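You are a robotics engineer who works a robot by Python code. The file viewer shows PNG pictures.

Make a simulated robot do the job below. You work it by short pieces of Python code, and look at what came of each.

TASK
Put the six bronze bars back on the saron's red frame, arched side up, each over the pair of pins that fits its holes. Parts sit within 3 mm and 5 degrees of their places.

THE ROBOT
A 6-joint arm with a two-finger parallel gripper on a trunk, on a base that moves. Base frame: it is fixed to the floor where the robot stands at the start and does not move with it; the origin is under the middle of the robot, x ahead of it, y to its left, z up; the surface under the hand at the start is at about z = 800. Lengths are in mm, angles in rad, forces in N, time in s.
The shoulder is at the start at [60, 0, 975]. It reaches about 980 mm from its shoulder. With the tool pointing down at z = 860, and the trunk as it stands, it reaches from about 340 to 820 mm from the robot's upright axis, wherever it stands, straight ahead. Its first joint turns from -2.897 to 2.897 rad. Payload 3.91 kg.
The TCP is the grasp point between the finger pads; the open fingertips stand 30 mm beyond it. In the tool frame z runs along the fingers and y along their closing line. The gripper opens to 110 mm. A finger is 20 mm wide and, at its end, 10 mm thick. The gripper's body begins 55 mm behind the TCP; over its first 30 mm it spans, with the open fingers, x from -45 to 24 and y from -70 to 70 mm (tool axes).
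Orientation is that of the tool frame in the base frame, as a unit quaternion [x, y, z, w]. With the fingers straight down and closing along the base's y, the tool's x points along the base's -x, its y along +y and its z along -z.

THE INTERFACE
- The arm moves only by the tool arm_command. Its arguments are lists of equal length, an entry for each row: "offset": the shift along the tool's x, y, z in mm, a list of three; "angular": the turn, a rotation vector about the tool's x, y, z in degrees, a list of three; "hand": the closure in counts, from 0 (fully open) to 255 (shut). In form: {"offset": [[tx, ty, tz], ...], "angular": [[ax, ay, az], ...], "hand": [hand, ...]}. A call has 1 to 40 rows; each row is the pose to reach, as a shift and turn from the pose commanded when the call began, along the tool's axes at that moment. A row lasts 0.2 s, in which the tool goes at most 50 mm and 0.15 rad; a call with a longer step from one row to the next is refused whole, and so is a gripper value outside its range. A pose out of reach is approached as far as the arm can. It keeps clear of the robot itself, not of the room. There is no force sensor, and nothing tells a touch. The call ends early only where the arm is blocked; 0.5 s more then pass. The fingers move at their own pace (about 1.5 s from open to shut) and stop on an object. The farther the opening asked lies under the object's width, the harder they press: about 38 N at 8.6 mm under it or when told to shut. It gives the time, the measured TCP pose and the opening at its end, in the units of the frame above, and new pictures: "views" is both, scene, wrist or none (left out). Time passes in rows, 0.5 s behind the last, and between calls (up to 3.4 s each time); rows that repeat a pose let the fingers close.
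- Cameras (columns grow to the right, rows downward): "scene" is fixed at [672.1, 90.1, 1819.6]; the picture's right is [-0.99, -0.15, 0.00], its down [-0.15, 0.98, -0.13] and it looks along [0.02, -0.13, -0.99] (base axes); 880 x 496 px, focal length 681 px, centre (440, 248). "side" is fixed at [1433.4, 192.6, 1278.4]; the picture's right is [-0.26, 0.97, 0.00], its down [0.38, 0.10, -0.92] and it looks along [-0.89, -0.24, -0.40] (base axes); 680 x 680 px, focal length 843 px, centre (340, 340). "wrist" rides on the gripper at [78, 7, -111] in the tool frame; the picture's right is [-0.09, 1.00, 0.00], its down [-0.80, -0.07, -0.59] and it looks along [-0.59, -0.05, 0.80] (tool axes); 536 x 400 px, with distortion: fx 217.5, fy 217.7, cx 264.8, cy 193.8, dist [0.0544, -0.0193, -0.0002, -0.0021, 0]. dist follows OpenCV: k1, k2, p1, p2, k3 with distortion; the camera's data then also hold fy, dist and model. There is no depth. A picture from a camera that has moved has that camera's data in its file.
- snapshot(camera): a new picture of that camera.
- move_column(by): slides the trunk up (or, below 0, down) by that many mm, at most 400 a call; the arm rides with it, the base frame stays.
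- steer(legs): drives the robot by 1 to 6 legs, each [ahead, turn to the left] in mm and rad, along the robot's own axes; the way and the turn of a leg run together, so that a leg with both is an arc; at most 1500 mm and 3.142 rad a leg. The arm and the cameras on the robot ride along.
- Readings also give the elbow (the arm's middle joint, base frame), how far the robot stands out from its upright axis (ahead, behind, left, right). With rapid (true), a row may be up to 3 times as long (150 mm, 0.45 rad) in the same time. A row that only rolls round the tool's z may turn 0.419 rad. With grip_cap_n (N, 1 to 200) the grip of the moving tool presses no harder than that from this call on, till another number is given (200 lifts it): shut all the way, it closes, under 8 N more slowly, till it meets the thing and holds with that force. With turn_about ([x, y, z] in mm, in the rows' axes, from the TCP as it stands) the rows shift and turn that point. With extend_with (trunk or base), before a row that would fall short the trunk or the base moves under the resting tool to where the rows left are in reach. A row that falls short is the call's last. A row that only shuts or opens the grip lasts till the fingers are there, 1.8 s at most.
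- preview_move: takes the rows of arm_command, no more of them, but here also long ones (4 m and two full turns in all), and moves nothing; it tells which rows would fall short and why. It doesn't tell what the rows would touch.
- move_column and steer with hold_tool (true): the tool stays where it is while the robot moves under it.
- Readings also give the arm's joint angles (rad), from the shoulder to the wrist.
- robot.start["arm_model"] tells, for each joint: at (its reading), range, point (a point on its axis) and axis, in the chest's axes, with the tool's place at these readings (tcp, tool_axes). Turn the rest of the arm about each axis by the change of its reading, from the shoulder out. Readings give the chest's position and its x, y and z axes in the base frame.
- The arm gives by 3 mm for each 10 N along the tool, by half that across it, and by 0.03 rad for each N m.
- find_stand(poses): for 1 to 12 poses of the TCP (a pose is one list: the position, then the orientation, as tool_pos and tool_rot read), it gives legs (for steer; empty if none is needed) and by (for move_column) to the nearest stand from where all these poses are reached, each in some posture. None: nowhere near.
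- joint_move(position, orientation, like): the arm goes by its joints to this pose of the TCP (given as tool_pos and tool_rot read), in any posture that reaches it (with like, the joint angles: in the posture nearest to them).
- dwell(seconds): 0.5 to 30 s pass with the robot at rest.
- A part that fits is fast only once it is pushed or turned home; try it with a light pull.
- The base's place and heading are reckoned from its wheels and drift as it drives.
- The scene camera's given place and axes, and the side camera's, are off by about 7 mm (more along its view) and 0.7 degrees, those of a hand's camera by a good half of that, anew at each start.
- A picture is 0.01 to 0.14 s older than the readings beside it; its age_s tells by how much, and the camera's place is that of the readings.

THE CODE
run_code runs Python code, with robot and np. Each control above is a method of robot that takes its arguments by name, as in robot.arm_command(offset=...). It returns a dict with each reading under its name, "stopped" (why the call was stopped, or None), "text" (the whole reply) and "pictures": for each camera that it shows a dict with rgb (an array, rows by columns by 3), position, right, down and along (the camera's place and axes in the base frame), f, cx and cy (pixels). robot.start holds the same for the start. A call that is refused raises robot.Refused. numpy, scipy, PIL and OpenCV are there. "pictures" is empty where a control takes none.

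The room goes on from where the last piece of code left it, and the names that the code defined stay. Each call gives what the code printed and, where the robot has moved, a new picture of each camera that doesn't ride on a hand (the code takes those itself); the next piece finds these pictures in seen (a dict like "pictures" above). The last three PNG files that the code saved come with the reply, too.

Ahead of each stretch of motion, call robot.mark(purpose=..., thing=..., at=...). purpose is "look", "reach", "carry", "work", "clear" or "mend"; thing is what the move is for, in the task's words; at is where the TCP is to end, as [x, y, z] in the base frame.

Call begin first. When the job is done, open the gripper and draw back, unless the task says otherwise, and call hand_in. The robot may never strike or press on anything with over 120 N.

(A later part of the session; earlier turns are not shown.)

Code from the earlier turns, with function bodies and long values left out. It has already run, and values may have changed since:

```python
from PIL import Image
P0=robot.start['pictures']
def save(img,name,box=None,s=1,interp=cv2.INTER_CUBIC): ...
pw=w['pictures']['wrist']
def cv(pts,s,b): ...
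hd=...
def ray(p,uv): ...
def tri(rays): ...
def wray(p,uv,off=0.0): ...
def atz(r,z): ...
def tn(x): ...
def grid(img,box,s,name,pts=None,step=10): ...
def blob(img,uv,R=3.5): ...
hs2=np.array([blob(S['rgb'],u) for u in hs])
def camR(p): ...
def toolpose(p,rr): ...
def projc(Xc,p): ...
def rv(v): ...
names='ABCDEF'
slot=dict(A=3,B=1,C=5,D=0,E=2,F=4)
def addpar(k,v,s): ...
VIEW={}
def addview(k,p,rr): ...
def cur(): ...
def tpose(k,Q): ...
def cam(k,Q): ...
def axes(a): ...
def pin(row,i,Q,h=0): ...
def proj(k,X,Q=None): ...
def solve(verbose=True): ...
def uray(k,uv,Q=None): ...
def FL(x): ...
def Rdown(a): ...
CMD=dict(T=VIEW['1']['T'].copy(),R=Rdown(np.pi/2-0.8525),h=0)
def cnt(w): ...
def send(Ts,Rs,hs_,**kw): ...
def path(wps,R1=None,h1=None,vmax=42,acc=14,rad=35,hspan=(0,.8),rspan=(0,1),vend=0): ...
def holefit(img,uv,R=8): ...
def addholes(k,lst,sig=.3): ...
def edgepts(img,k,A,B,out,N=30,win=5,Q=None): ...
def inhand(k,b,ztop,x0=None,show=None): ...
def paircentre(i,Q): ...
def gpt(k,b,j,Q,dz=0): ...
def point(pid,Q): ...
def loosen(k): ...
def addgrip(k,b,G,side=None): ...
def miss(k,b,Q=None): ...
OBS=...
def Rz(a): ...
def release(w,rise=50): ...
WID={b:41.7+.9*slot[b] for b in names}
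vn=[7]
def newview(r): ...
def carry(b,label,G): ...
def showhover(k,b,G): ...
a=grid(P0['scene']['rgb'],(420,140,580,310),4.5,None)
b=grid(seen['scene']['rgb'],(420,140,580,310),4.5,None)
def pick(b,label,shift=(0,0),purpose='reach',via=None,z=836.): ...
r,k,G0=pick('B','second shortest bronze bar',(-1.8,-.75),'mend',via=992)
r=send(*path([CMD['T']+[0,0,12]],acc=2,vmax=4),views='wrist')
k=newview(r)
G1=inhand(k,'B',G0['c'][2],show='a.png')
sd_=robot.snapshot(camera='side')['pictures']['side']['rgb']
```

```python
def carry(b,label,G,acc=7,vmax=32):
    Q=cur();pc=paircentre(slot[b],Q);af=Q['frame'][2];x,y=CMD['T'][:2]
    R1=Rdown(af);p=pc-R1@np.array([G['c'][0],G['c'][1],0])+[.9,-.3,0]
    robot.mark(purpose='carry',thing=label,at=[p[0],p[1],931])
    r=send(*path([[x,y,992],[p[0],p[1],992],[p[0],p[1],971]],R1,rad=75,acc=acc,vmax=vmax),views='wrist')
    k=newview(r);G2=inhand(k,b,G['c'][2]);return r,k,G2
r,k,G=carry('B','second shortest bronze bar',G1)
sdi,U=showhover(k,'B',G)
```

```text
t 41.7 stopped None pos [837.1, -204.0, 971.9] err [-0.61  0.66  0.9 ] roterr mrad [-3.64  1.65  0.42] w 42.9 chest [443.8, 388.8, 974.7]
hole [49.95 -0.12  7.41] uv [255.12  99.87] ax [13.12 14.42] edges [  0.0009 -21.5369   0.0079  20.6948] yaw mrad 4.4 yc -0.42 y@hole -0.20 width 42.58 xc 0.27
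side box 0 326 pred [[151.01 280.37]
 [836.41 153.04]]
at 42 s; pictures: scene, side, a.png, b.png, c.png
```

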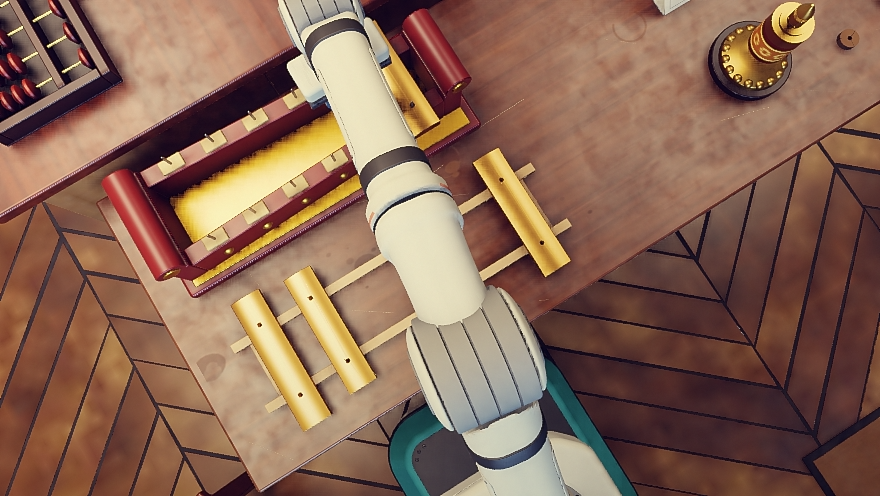

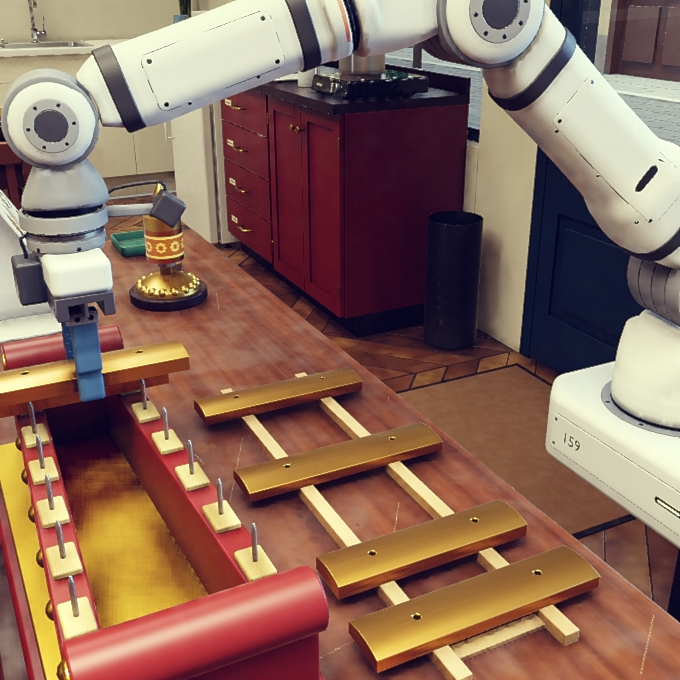

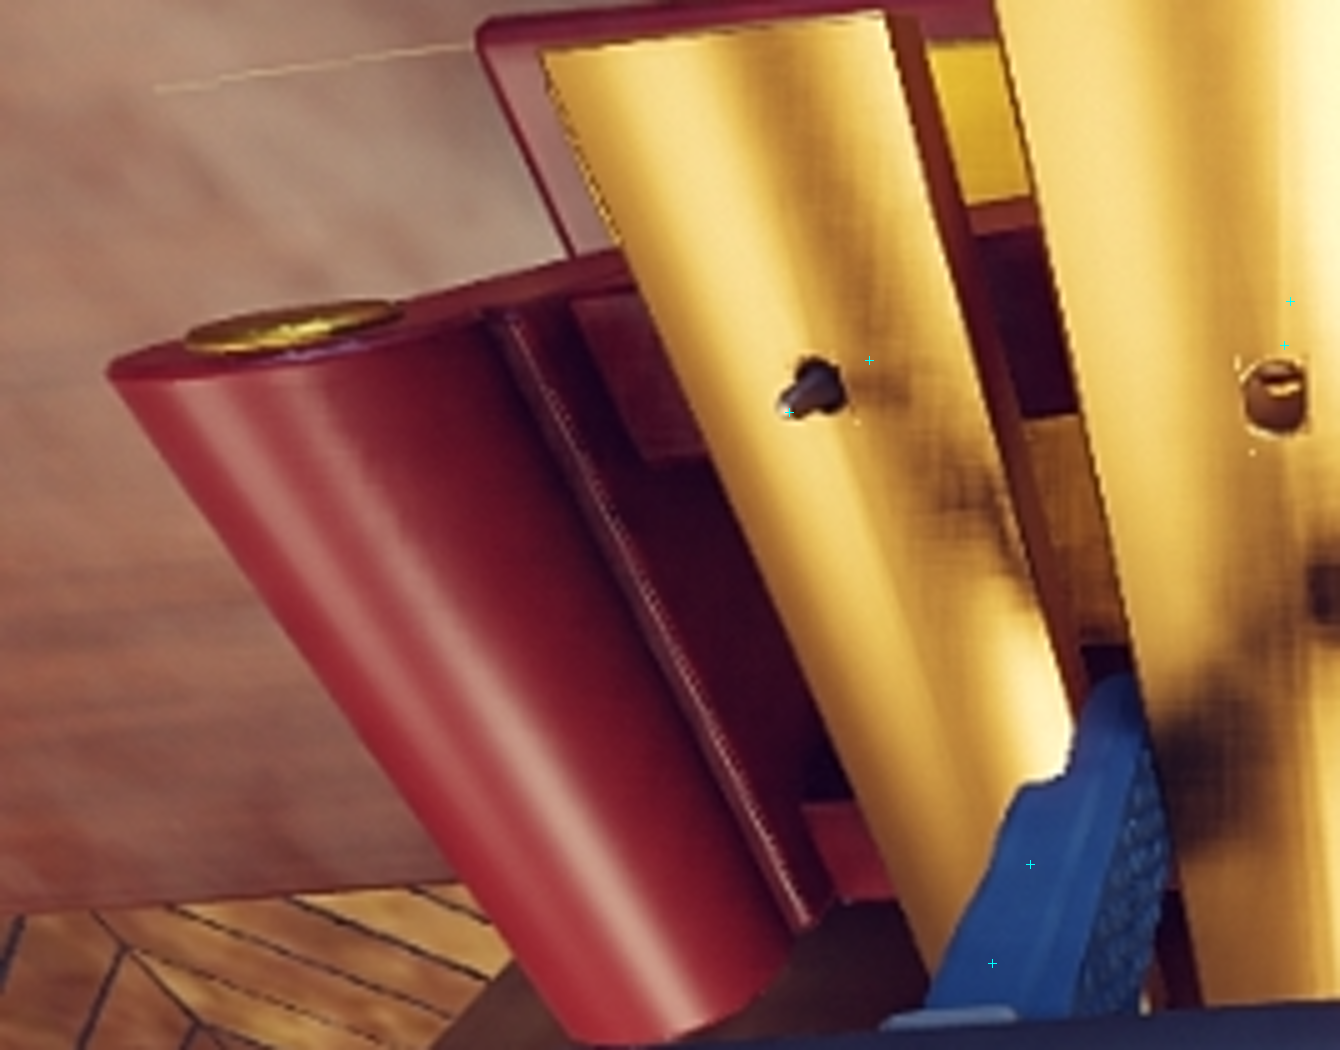

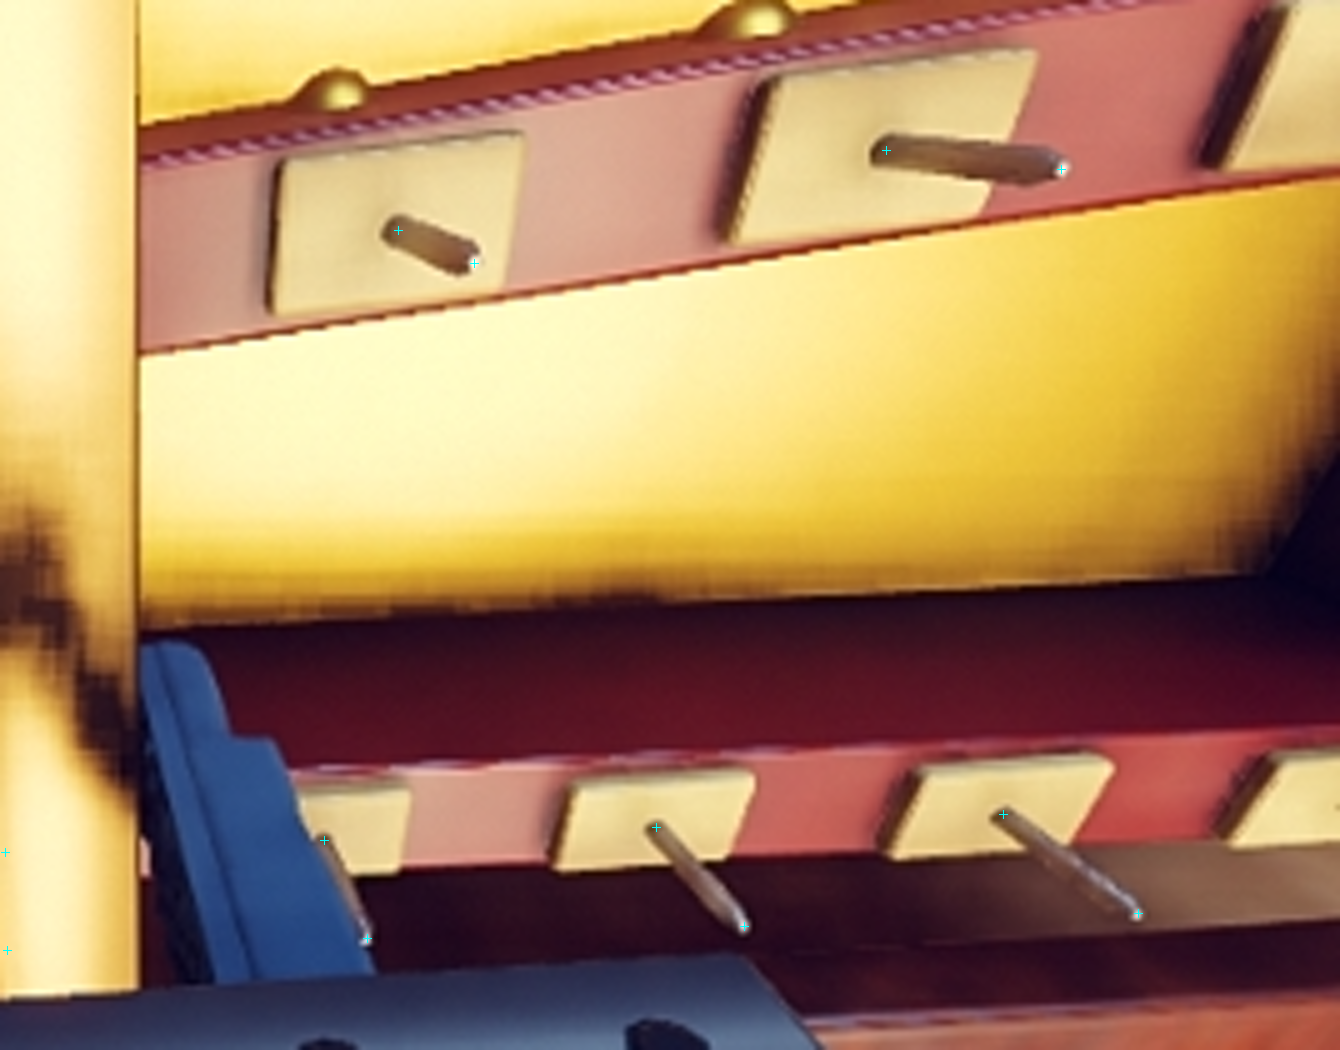

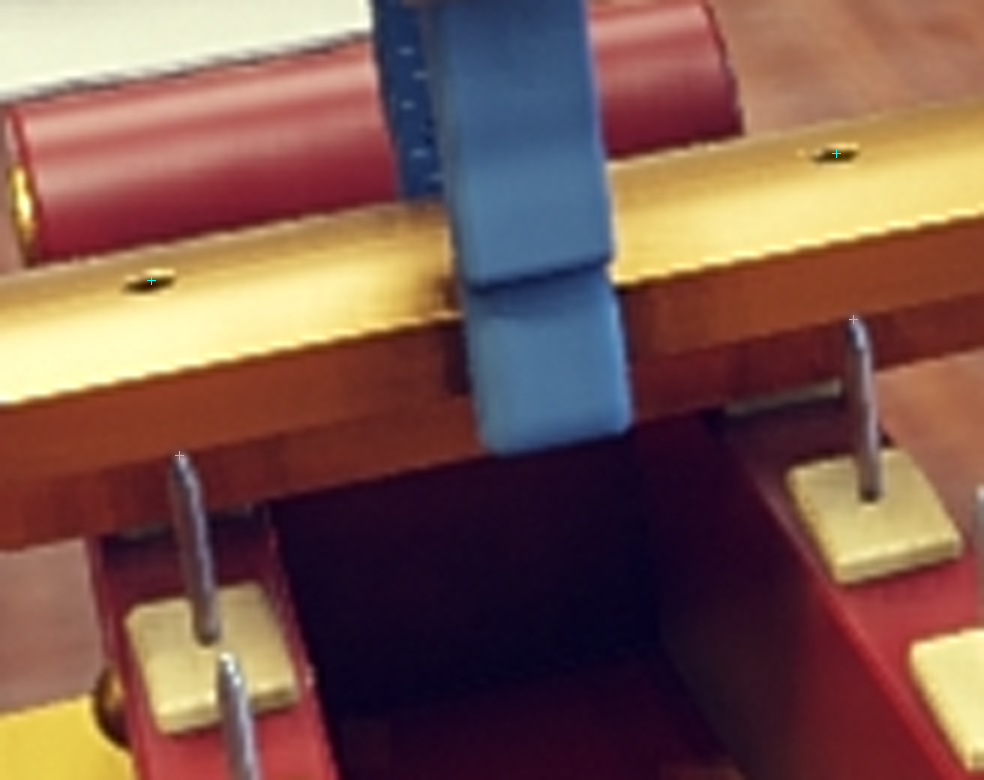

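```python
def addpins(k,L,Rr):
    for lst,x0 in((L,0),(Rr,268)):
        for kind,j,i,u in lst: OBS.append((k,(kind,j,i),cv(u,5,(x0,20)),.4 if kind=='pb' else .55))
def place(k,b,G):
    Q=cur();m,yw=miss(k,b);tgt=CMD['T']-m-[0,0,.6];print('corr',-m)
    assert np.hypot(*m[:2])<4 and 34<m[2]<48
    robot.mark(purpose='carry',thing='bronze bar onto its pins',at=tgt.tolist())
    z0=CMD['T'][2];d=z0-tgt[2]
    prof=[2,5,8.5,12.5,17,22.5,28.5,34,38,40]
    Ts=[np.array([*(CMD['T'][:2]+(tgt[:2]-CMD['T'][:2])*min(1,(i+1)/2)),z0-d*s/40]) for i,s in enumerate(prof)]
    R1=Rz(-np.clip(yw,-.015,.015))@CMD['R']
    r=send(Ts,[R1]*len(Ts),[255]*len(Ts),views='wrist');k2=newview(r);G2=inhand(k2,b,G['c'][2])
    ok=np.abs(G2['uv']-G['uv']).max()<2 and r['tool_pos'][2]-CMD['T'][2]<2.5 and r['stopped'] is None and abs(r['gripper_width']-WID[b])<2
    print('ok',ok)
    sd_=robot.snapshot(camera='side')['pictures']['side']['rgb'];U=np.array([proj('side',pin(j,slot[b],Q,15)) for j in (0,1)])
    grid(sd_,(0,int(U[1,1])-50,int(U[1,0])+90,min(680,int(U[0,1])+60)),4,'b.png')
    if ok:
        r=release(r['gripper_width']);k3=newview(r);grid(VIEW[k3]['rgb'],(0,0,536,240),2.5,'a.png')
    else: grid(VIEW[k2]['rgb'],(0,0,536,240),2.5,'a.png')
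    return ok
addpins(k,[('pt',1,0,(785,411))],[('pb',1,2,(396,230)),('pt',1,2,(474,262)),('pb',1,3,(885,149)),('pt',1,3,(1062,168)),('pb',0,3,(655,827)),('pt',0,3,(744,929)),('pb',0,4,(1002,814)),('pt',0,4,(1138,914))])
addgrip(k,'B',G,cv([(149,282),(834,154)],6,(0,326)))
E=solve(False);print(cur()['frame'],cur()['v'+k],cur()['g'+k],np.abs(E[-12:]).max())
place(k,'B',G)
```

```text
[ 908.24 -141.06    0.72  906.26   30.6    63.97   93.86    5.49] [ 0.29  0.01 -0.15  0.   -0.    0.  ] [ 0.26 -0.35  7.29  0.   -0.  ] 0.510945183321212
far t,n,z [-0.35  0.04 40.67] near [ 0.27  0.04 40.67] yaw mrad -6.2
corr [  0.     0.06 -40.67]
t 44.1 stopped None pos [836.7, -204.8, 929.7] err [-1.01 -0.2  -0.03] roterr mrad [-1.83  0.82  0.51] w 42.9 chest [443.8, 388.7, 974.7]
hole [49.95  0.1   7.41] uv [255.53  99.8 ] ax [13.55 15.36] edges [  0.0001 -21.4316   0.0117  20.4789] yaw mrad 5.9 yc -0.48 y@hole -0.18 width 42.49 xc 0.27
ok True
t 46.5 stopped None pos [835.7, -204.8, 981.2] err [-2.01 -0.2   1.47] roterr mrad [-1.83  0.82  0.51] w 50.5 chest [443.4, 389.3, 974.7]
at 47 s; pictures: scene, side, b.png, a.png
```

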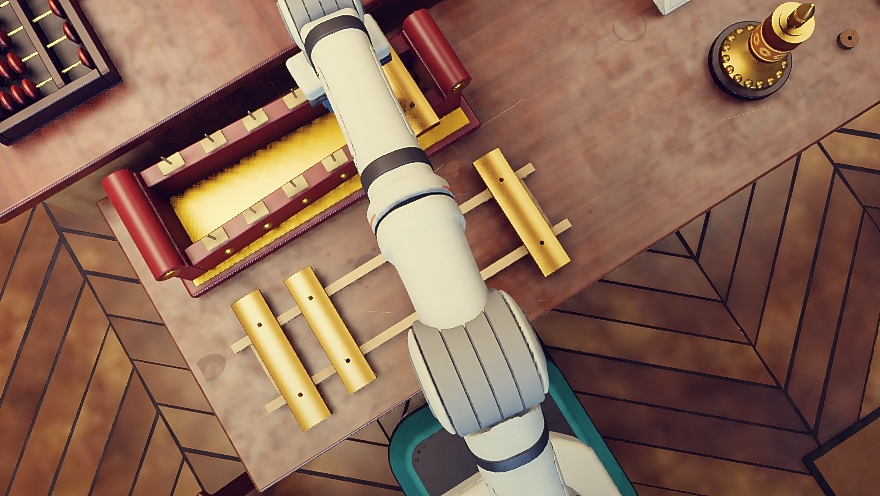

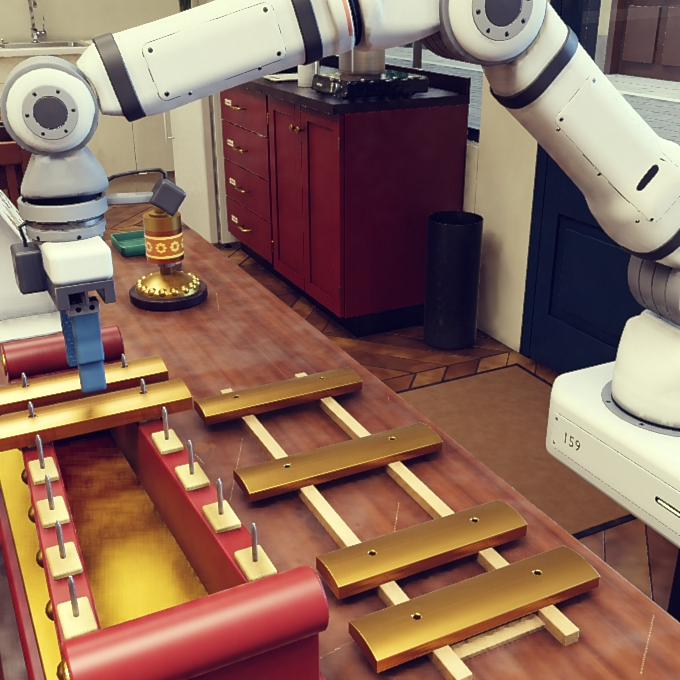

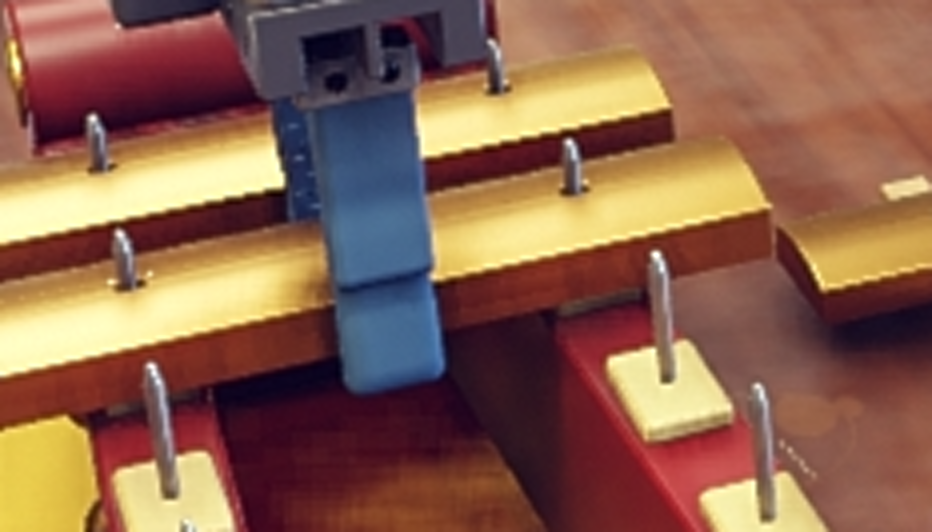

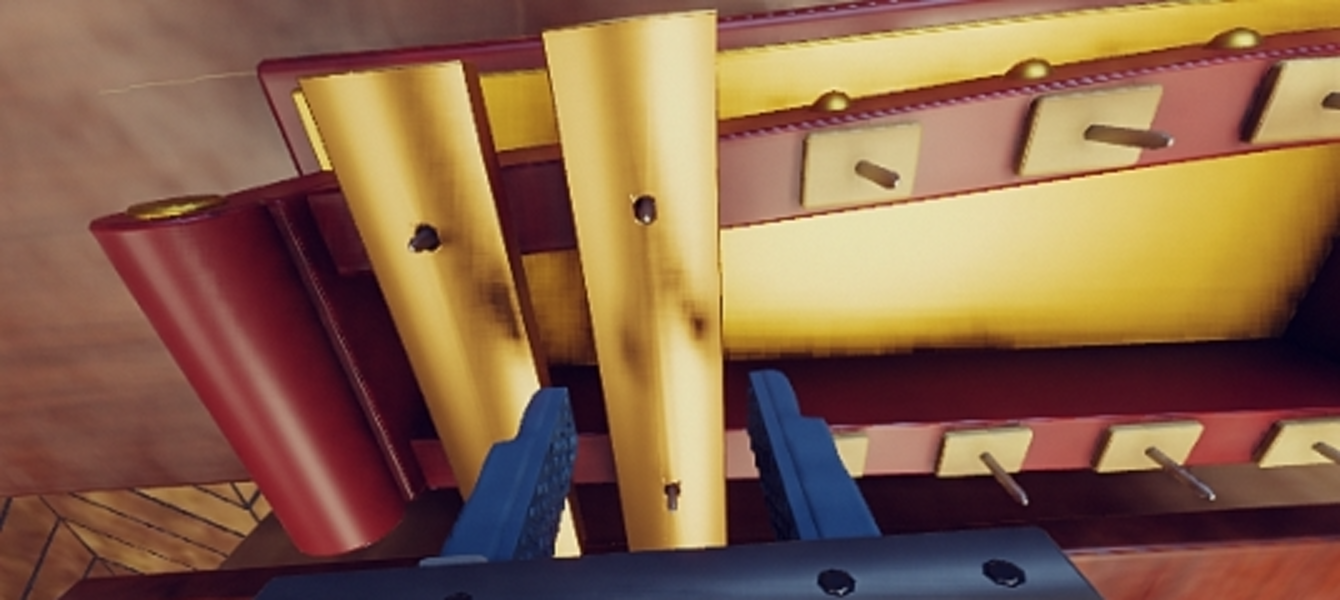

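```python
def carry(b,label,G,acc=7,vmax=32):
    Q=cur();pc=paircentre(slot[b],Q);af=Q['frame'][2];T0=CMD['T'].copy();x,y=T0[:2]
    R1=Rdown(af-.002);p=pc-R1@np.array([G['c'][0],G['c'][1],0])+[.9,-.3,0]
    robot.mark(purpose='carry',thing=label,at=[p[0],p[1],930])
    CMD['T']=T0+[0,0,3.5]
    Ts,Rs,H=path([[x,y,992],[p[0],p[1],992],[p[0],p[1],971]],R1,rad=75,acc=acc,vmax=vmax,rspan=(.15,.9))
    CMD['T']=T0
    r=send([T0+[0,0,1],T0+[0,0,3.5]]+Ts,[CMD['R']]*2+Rs,[255]*2+H,views='wrist')
    k=newview(r);G2=inhand(k,b,G['c'][2]);return r,k,G2
def fetch(b,label):
    global r,k,G,G0,sdi,U
    r,k,G0=pick(b,label,(.2,.1))
    if abs(r['gripper_width']-WID[b])<2.5 and abs(G0['c'][0])<3:
        r,k,G=carry(b,label,G0);sdi,U=showhover(k,b,G)
fetch('E','third shortest bronze bar')
```

```text
t 51.0 stopped None pos [826.9, 104.0, 836.7] err [-0.2  -0.57  0.7 ] roterr mrad [-2.82  3.47 -5.06] w 43.7 chest [442.0, 389.7, 974.0]
bar in tool before [0.08 0.03 8.45]
hole [52.59 -0.11  8.45] uv [254.59  93.85] ax [13.17 15.61] edges [ -0.0006 -21.9227  -0.0008  21.401 ] yaw mrad -0.7 yc -0.26 y@hole -0.30 width 43.31 xc 0.16
t 56.1 stopped None pos [885.0, -162.6, 972.7] err [-0.4  -0.18  1.7 ] roterr mrad [-1.99  5.3  -1.58] w 43.7 chest [442.4, 388.0, 975.6]
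hole [52.7   0.03  8.45] uv [254.84  93.59] ax [13.99 15.64] edges [ -0.0008 -21.9234   0.0051  21.0251] yaw mrad 2.1 yc -0.45 y@hole -0.34 width 43.24 xc 0.28
side box 7 353 pred [[154.28 310.06]
 [926.23 154.86]]
at 56 s; pictures: scene, side, a.png, b.png, c.png
```

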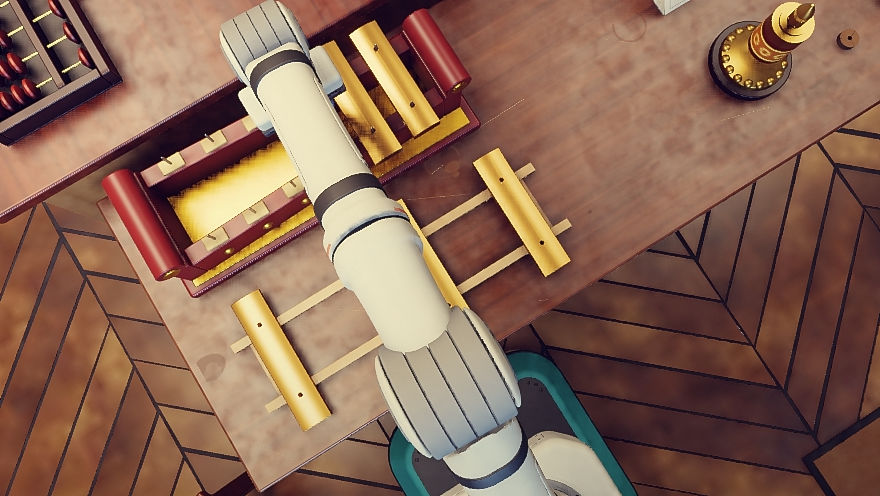

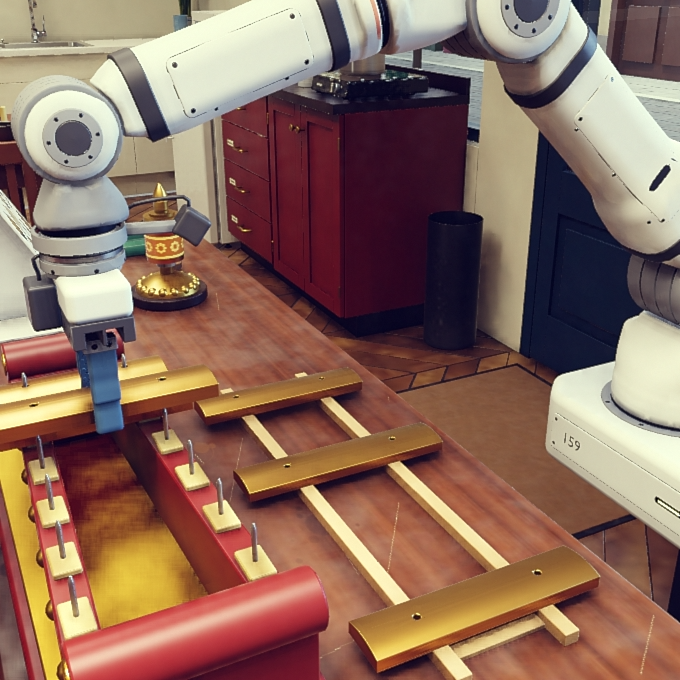

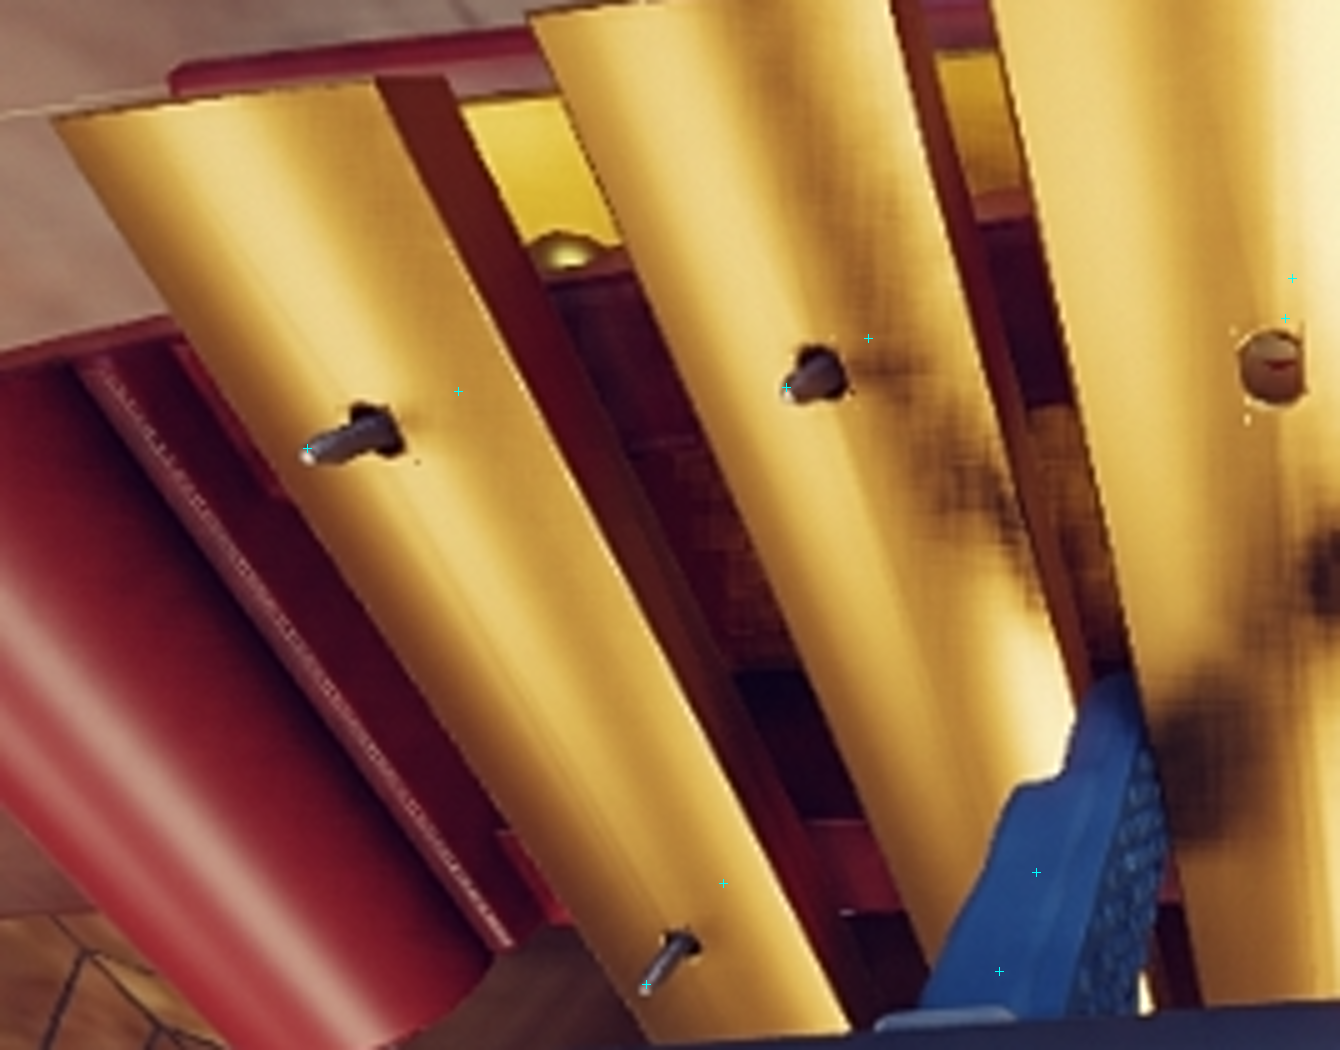

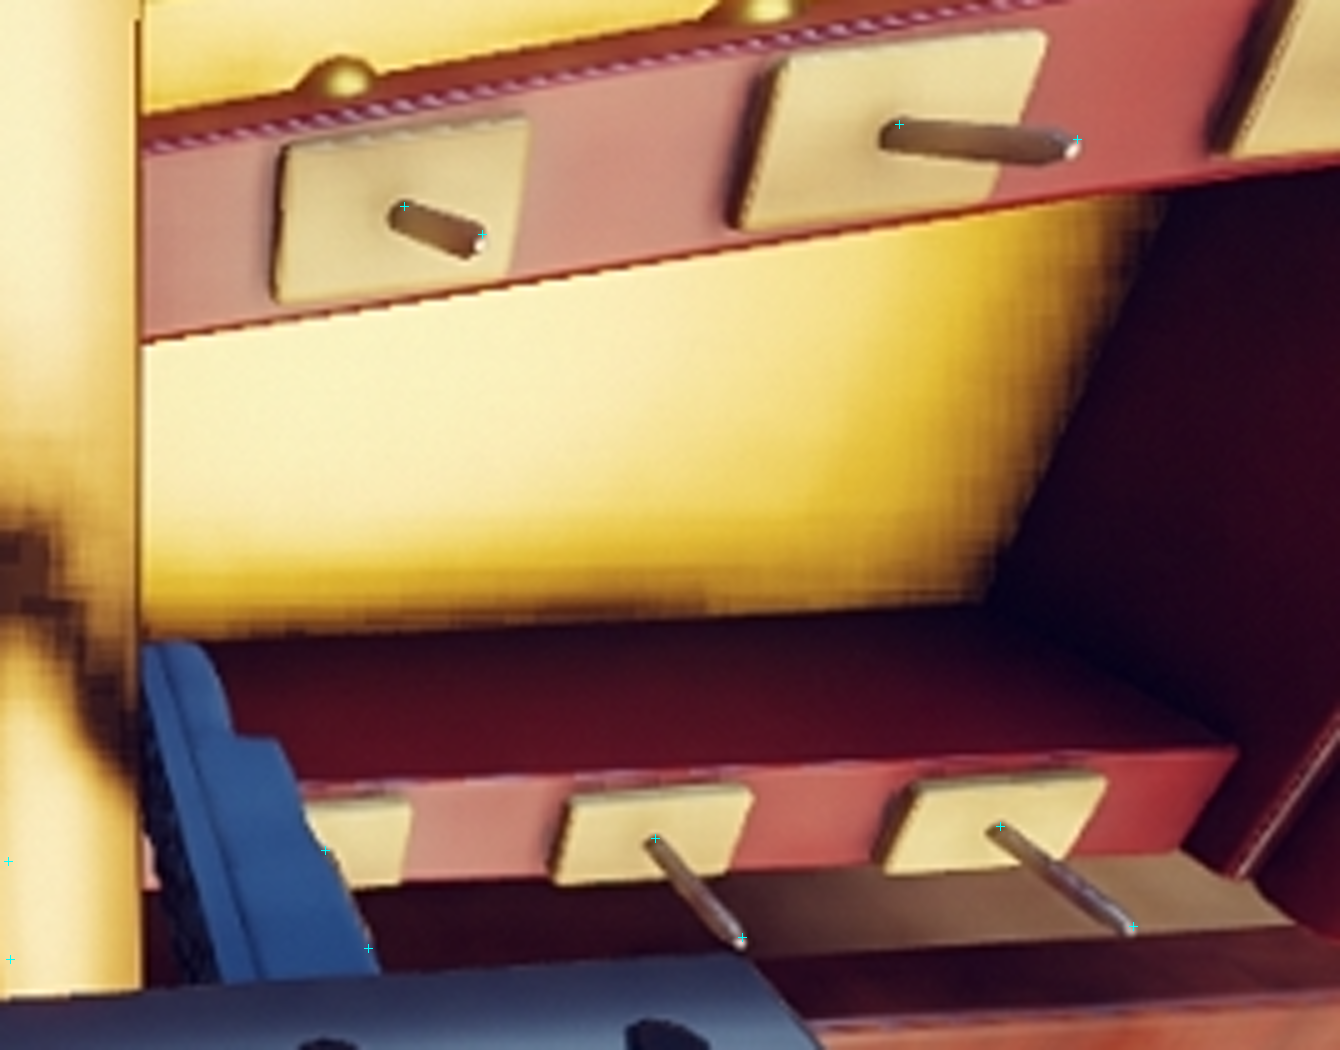

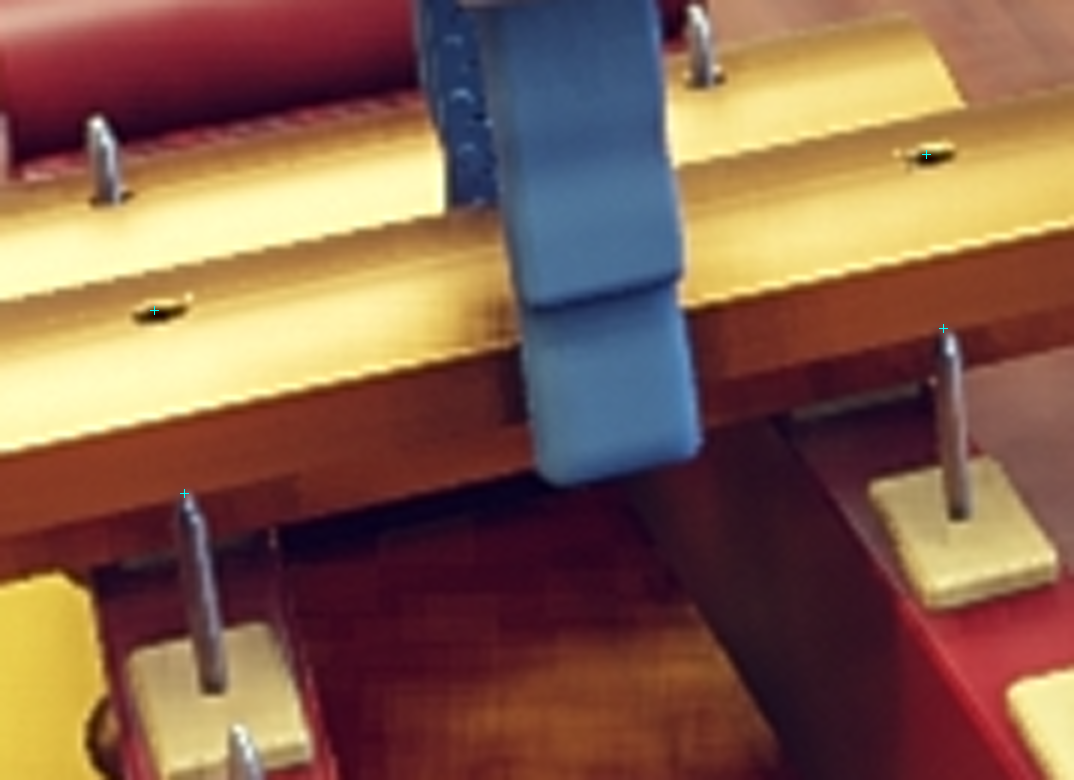

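```python
addpins(k,[('pt',1,0,(306,457)),('pt',1,1,(788,395)),('pt',0,0,(643,991))],[('pb',1,3,(402,215)),('pt',1,3,(480,242)),('pb',1,4,(895,133)),('pt',1,4,(1073,147)),('pb',0,4,(653,844)),('pt',0,4,(741,944)),('pb',0,5,(998,832)),('pt',0,5,(1132,931))])
addgrip(k,'E',G,cv([(160,311),(930,155)],6,(7,353)))
E=solve(False);print(cur()['frame'],cur()['v'+k],cur()['g'+k],np.abs(E[-14:]).max())
place(k,'E',G)
```

```text
[ 908.31 -141.23    0.72  906.19   30.62   63.99   93.86    5.51] [-0.23  0.59 -0.29  0.    0.    0.  ] [ 0.23 -0.16  8.26  0.    0.  ] 0.47257178033228797
far t,n,z [-0.54 -0.91 41.13] near [-0.08 -0.91 41.07] yaw mrad -4.4
corr [  0.84  -0.48 -41.1 ]
t 58.5 stopped None pos [885.5, -162.8, 929.7] err [-0.74  0.1   0.4 ] roterr mrad [-2.82  3.47 -5.99] w 43.7 chest [442.6, 387.8, 975.6]
hole [52.53 -0.13  8.45] uv [254.64  93.93] ax [13.58 15.86] edges [ -0.002  -21.8753   0.0071  20.8853] yaw mrad 2.5 yc -0.50 y@hole -0.36 width 43.21 xc 0.09
ok True
t 61.1 stopped None pos [884.1, -163.6, 978.8] err [-2.14 -0.7  -0.5 ] roterr mrad [-2.    5.29 -5.99] w 51.8 chest [442.2, 388.3, 975.6]
at 61 s; pictures: scene, side, b.png, a.png
```

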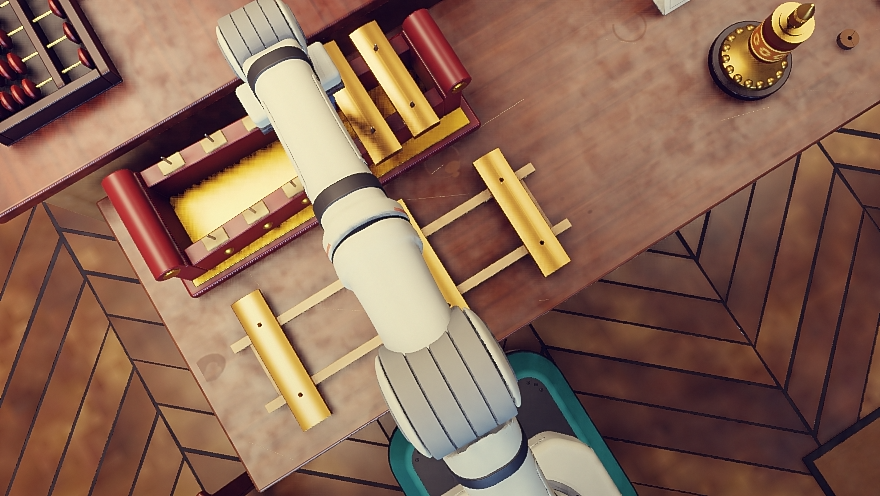

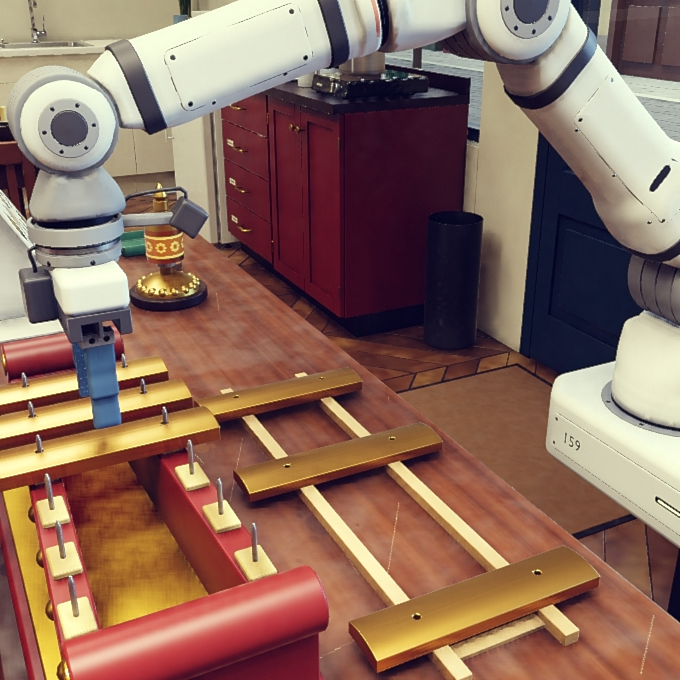

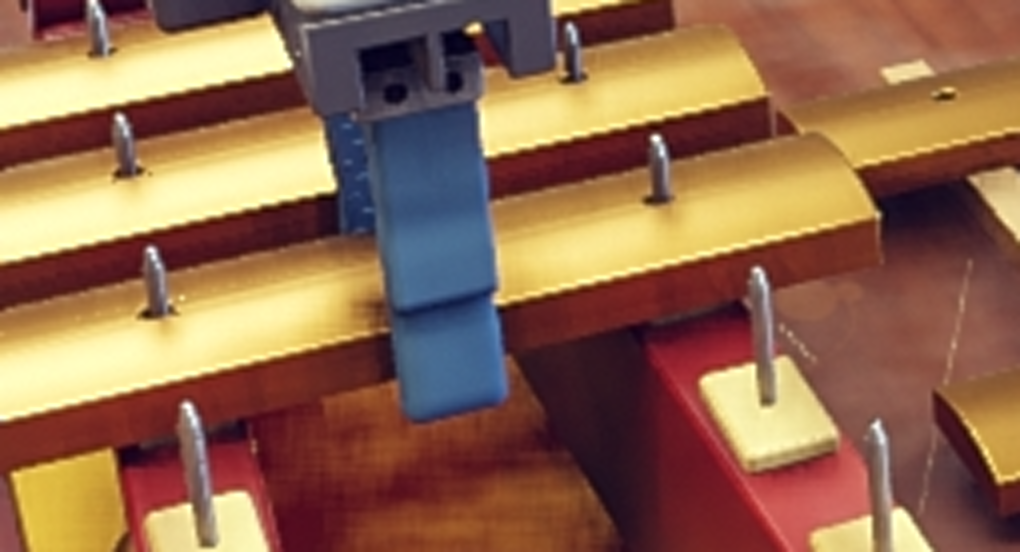

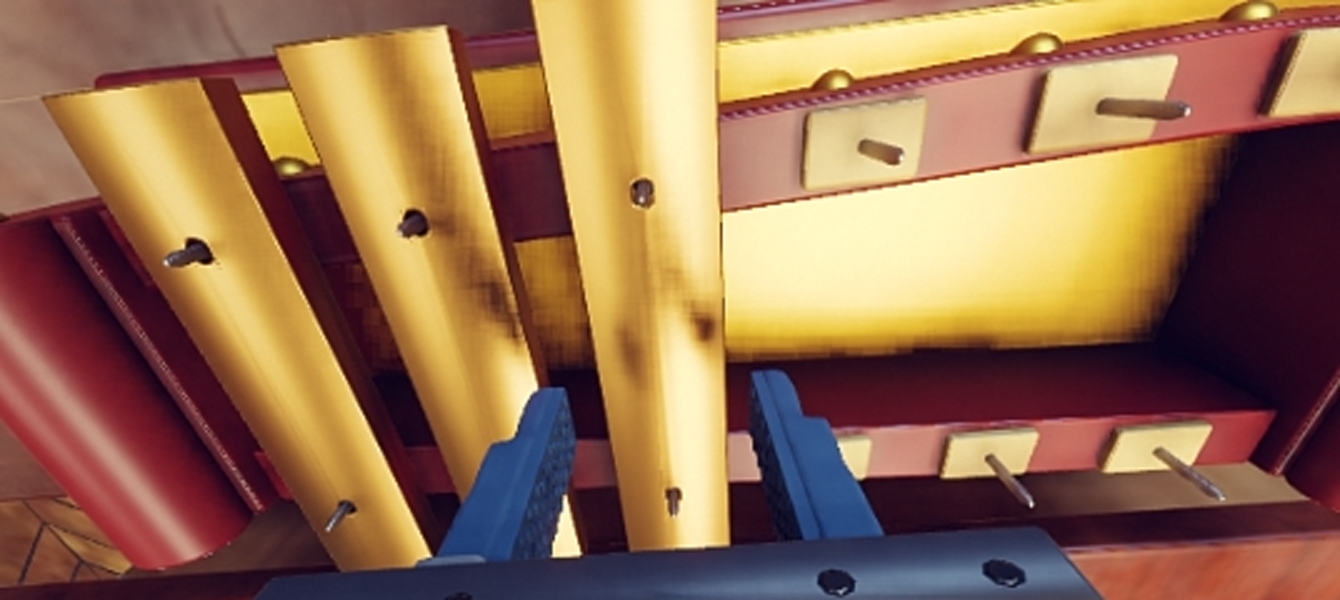

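```python
Q=cur()
a=grid(P0['side']['rgb'],(420,590,590,680),8,'a.png')
a=grid(P0['scene']['rgb'],(220,325,310,425),8,None);b=grid(P0['scene']['rgb'],(495,150,585,250),8,None)
Image.fromarray(np.hstack([a,b])).save('b.png')
grid(pw['rgb'],(200,100,290,180),10,'c.png')
```

```text
at 61 s; pictures: a.png, b.png, c.png
```

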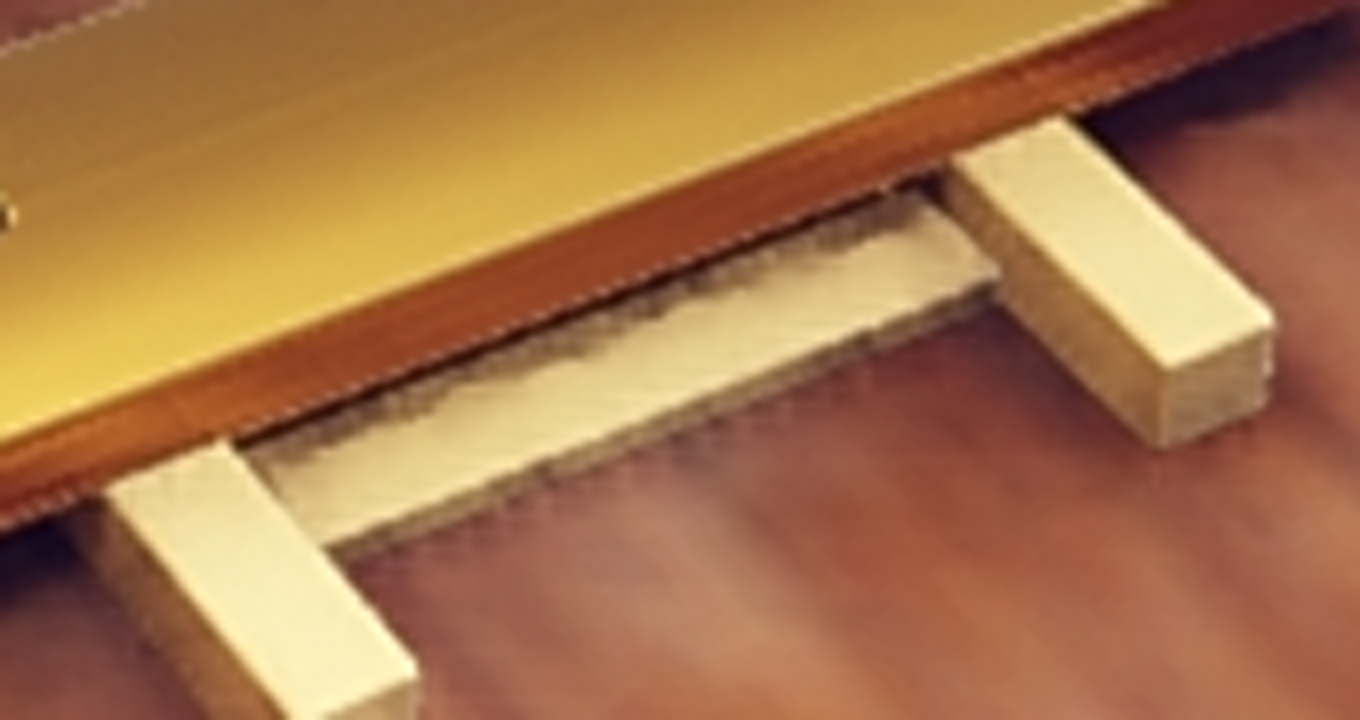

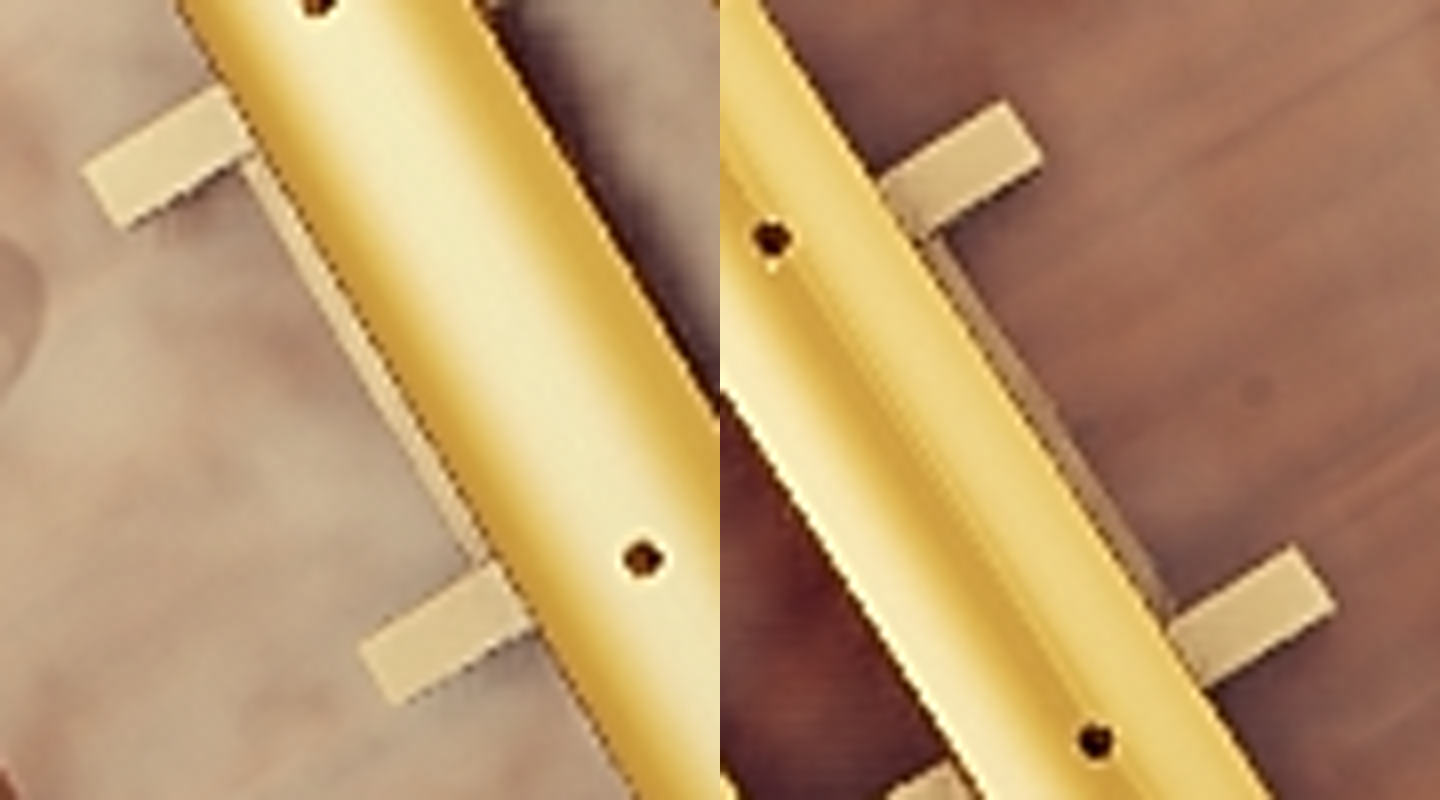

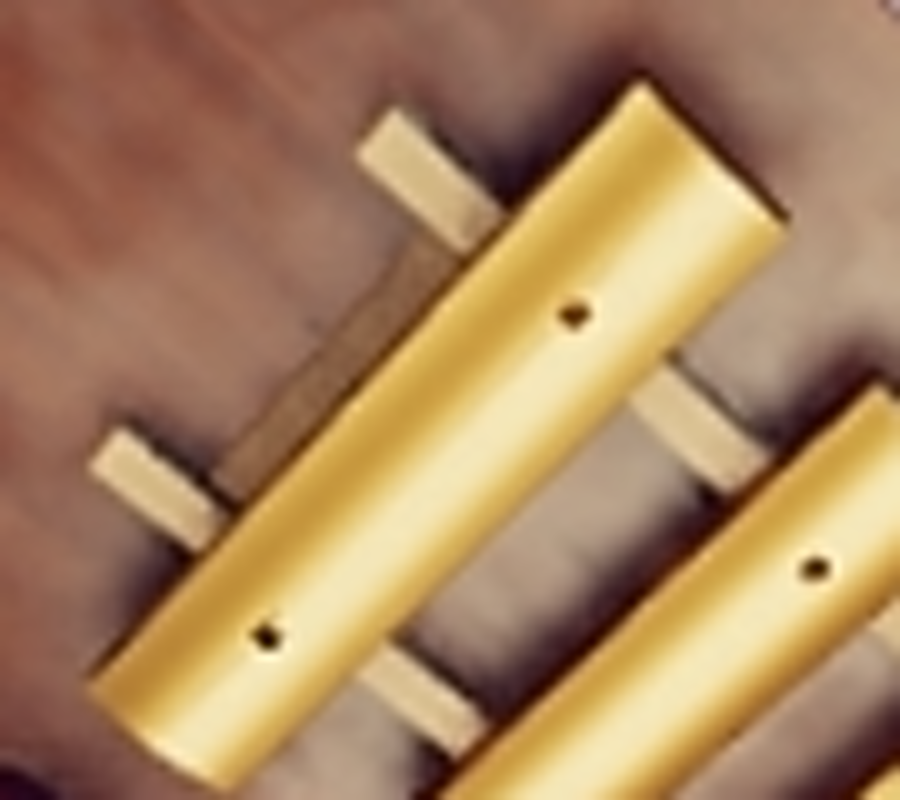

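```python
def carry(b,label,G,acc=7,vmax=32):
    Q=cur();pc=paircentre(slot[b],Q);af=Q['frame'][2];T0=CMD['T'].copy();x,y=T0[:2];dz=T0[2]-836
    R1=Rdown(af);p=pc-R1@np.array([G['c'][0],G['c'][1],0])+[1.1,-.4,0]
    robot.mark(purpose='carry',thing=label,at=[p[0],p[1],930+dz])
    CMD['T']=T0+[0,0,3.5]
    Ts,Rs,H=path([[x,y,992+dz],[p[0],p[1],992+dz],[p[0],p[1],971+dz]],R1,rad=75,acc=acc,vmax=vmax,rspan=(.15,.9))
    CMD['T']=T0
    r=send([T0+[0,0,1],T0+[0,0,3.5]]+Ts,[CMD['R']]*2+Rs,[255]*2+H,views='wrist')
    k=newview(r);G2=inhand(k,b,G['c'][2]);return r,k,G2
def fetch(b,label,z=836.):
    global r,k,G,G0,sdi,U
    r,k,G0=pick(b,label,(.2,.1),z=z)
    if abs(r['gripper_width']-WID[b])<2.5 and abs(G0['c'][0])<3:
        r,k,G=carry(b,label,G0);sdi,U=showhover(k,b,G)
fetch('A','fourth bronze bar',837.5)
```

```text
t 65.6 stopped None pos [579.6, -110.2, 838.2] err [-0.82  1.47  0.7 ] roterr mrad [ 3.47  2.82 -1.29] w 45.0 chest [442.0, 388.5, 975.6]
bar in tool before [-1.82  0.17 11.21]
hole [54.29 -0.11 11.21] uv [254.46  89.03] ax [12.91 15.29] edges [ -0.0014 -22.2864   0.0077  21.5289] yaw mrad 3.1 yc -0.38 y@hole -0.21 width 44.27 xc -0.90
t 71.2 stopped None pos [932.1, -120.1, 972.6] err [-1.05 -0.5   0.1 ] roterr mrad [ 4.3   4.64 -0.88] w 45.0 chest [442.6, 388.0, 975.6]
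hole [54.41  0.01 11.21] uv [254.67  88.77] ax [13.6 15.3] edges [  0.0005 -22.453    0.0142  20.9743] yaw mrad 7.4 yc -0.74 y@hole -0.34 width 44.11 xc -0.79
side box 16 387 pred [[ 150.44  352.18]
 [1020.75  153.22]]
at 71 s; pictures: scene, side, a.png, b.png, c.png
```

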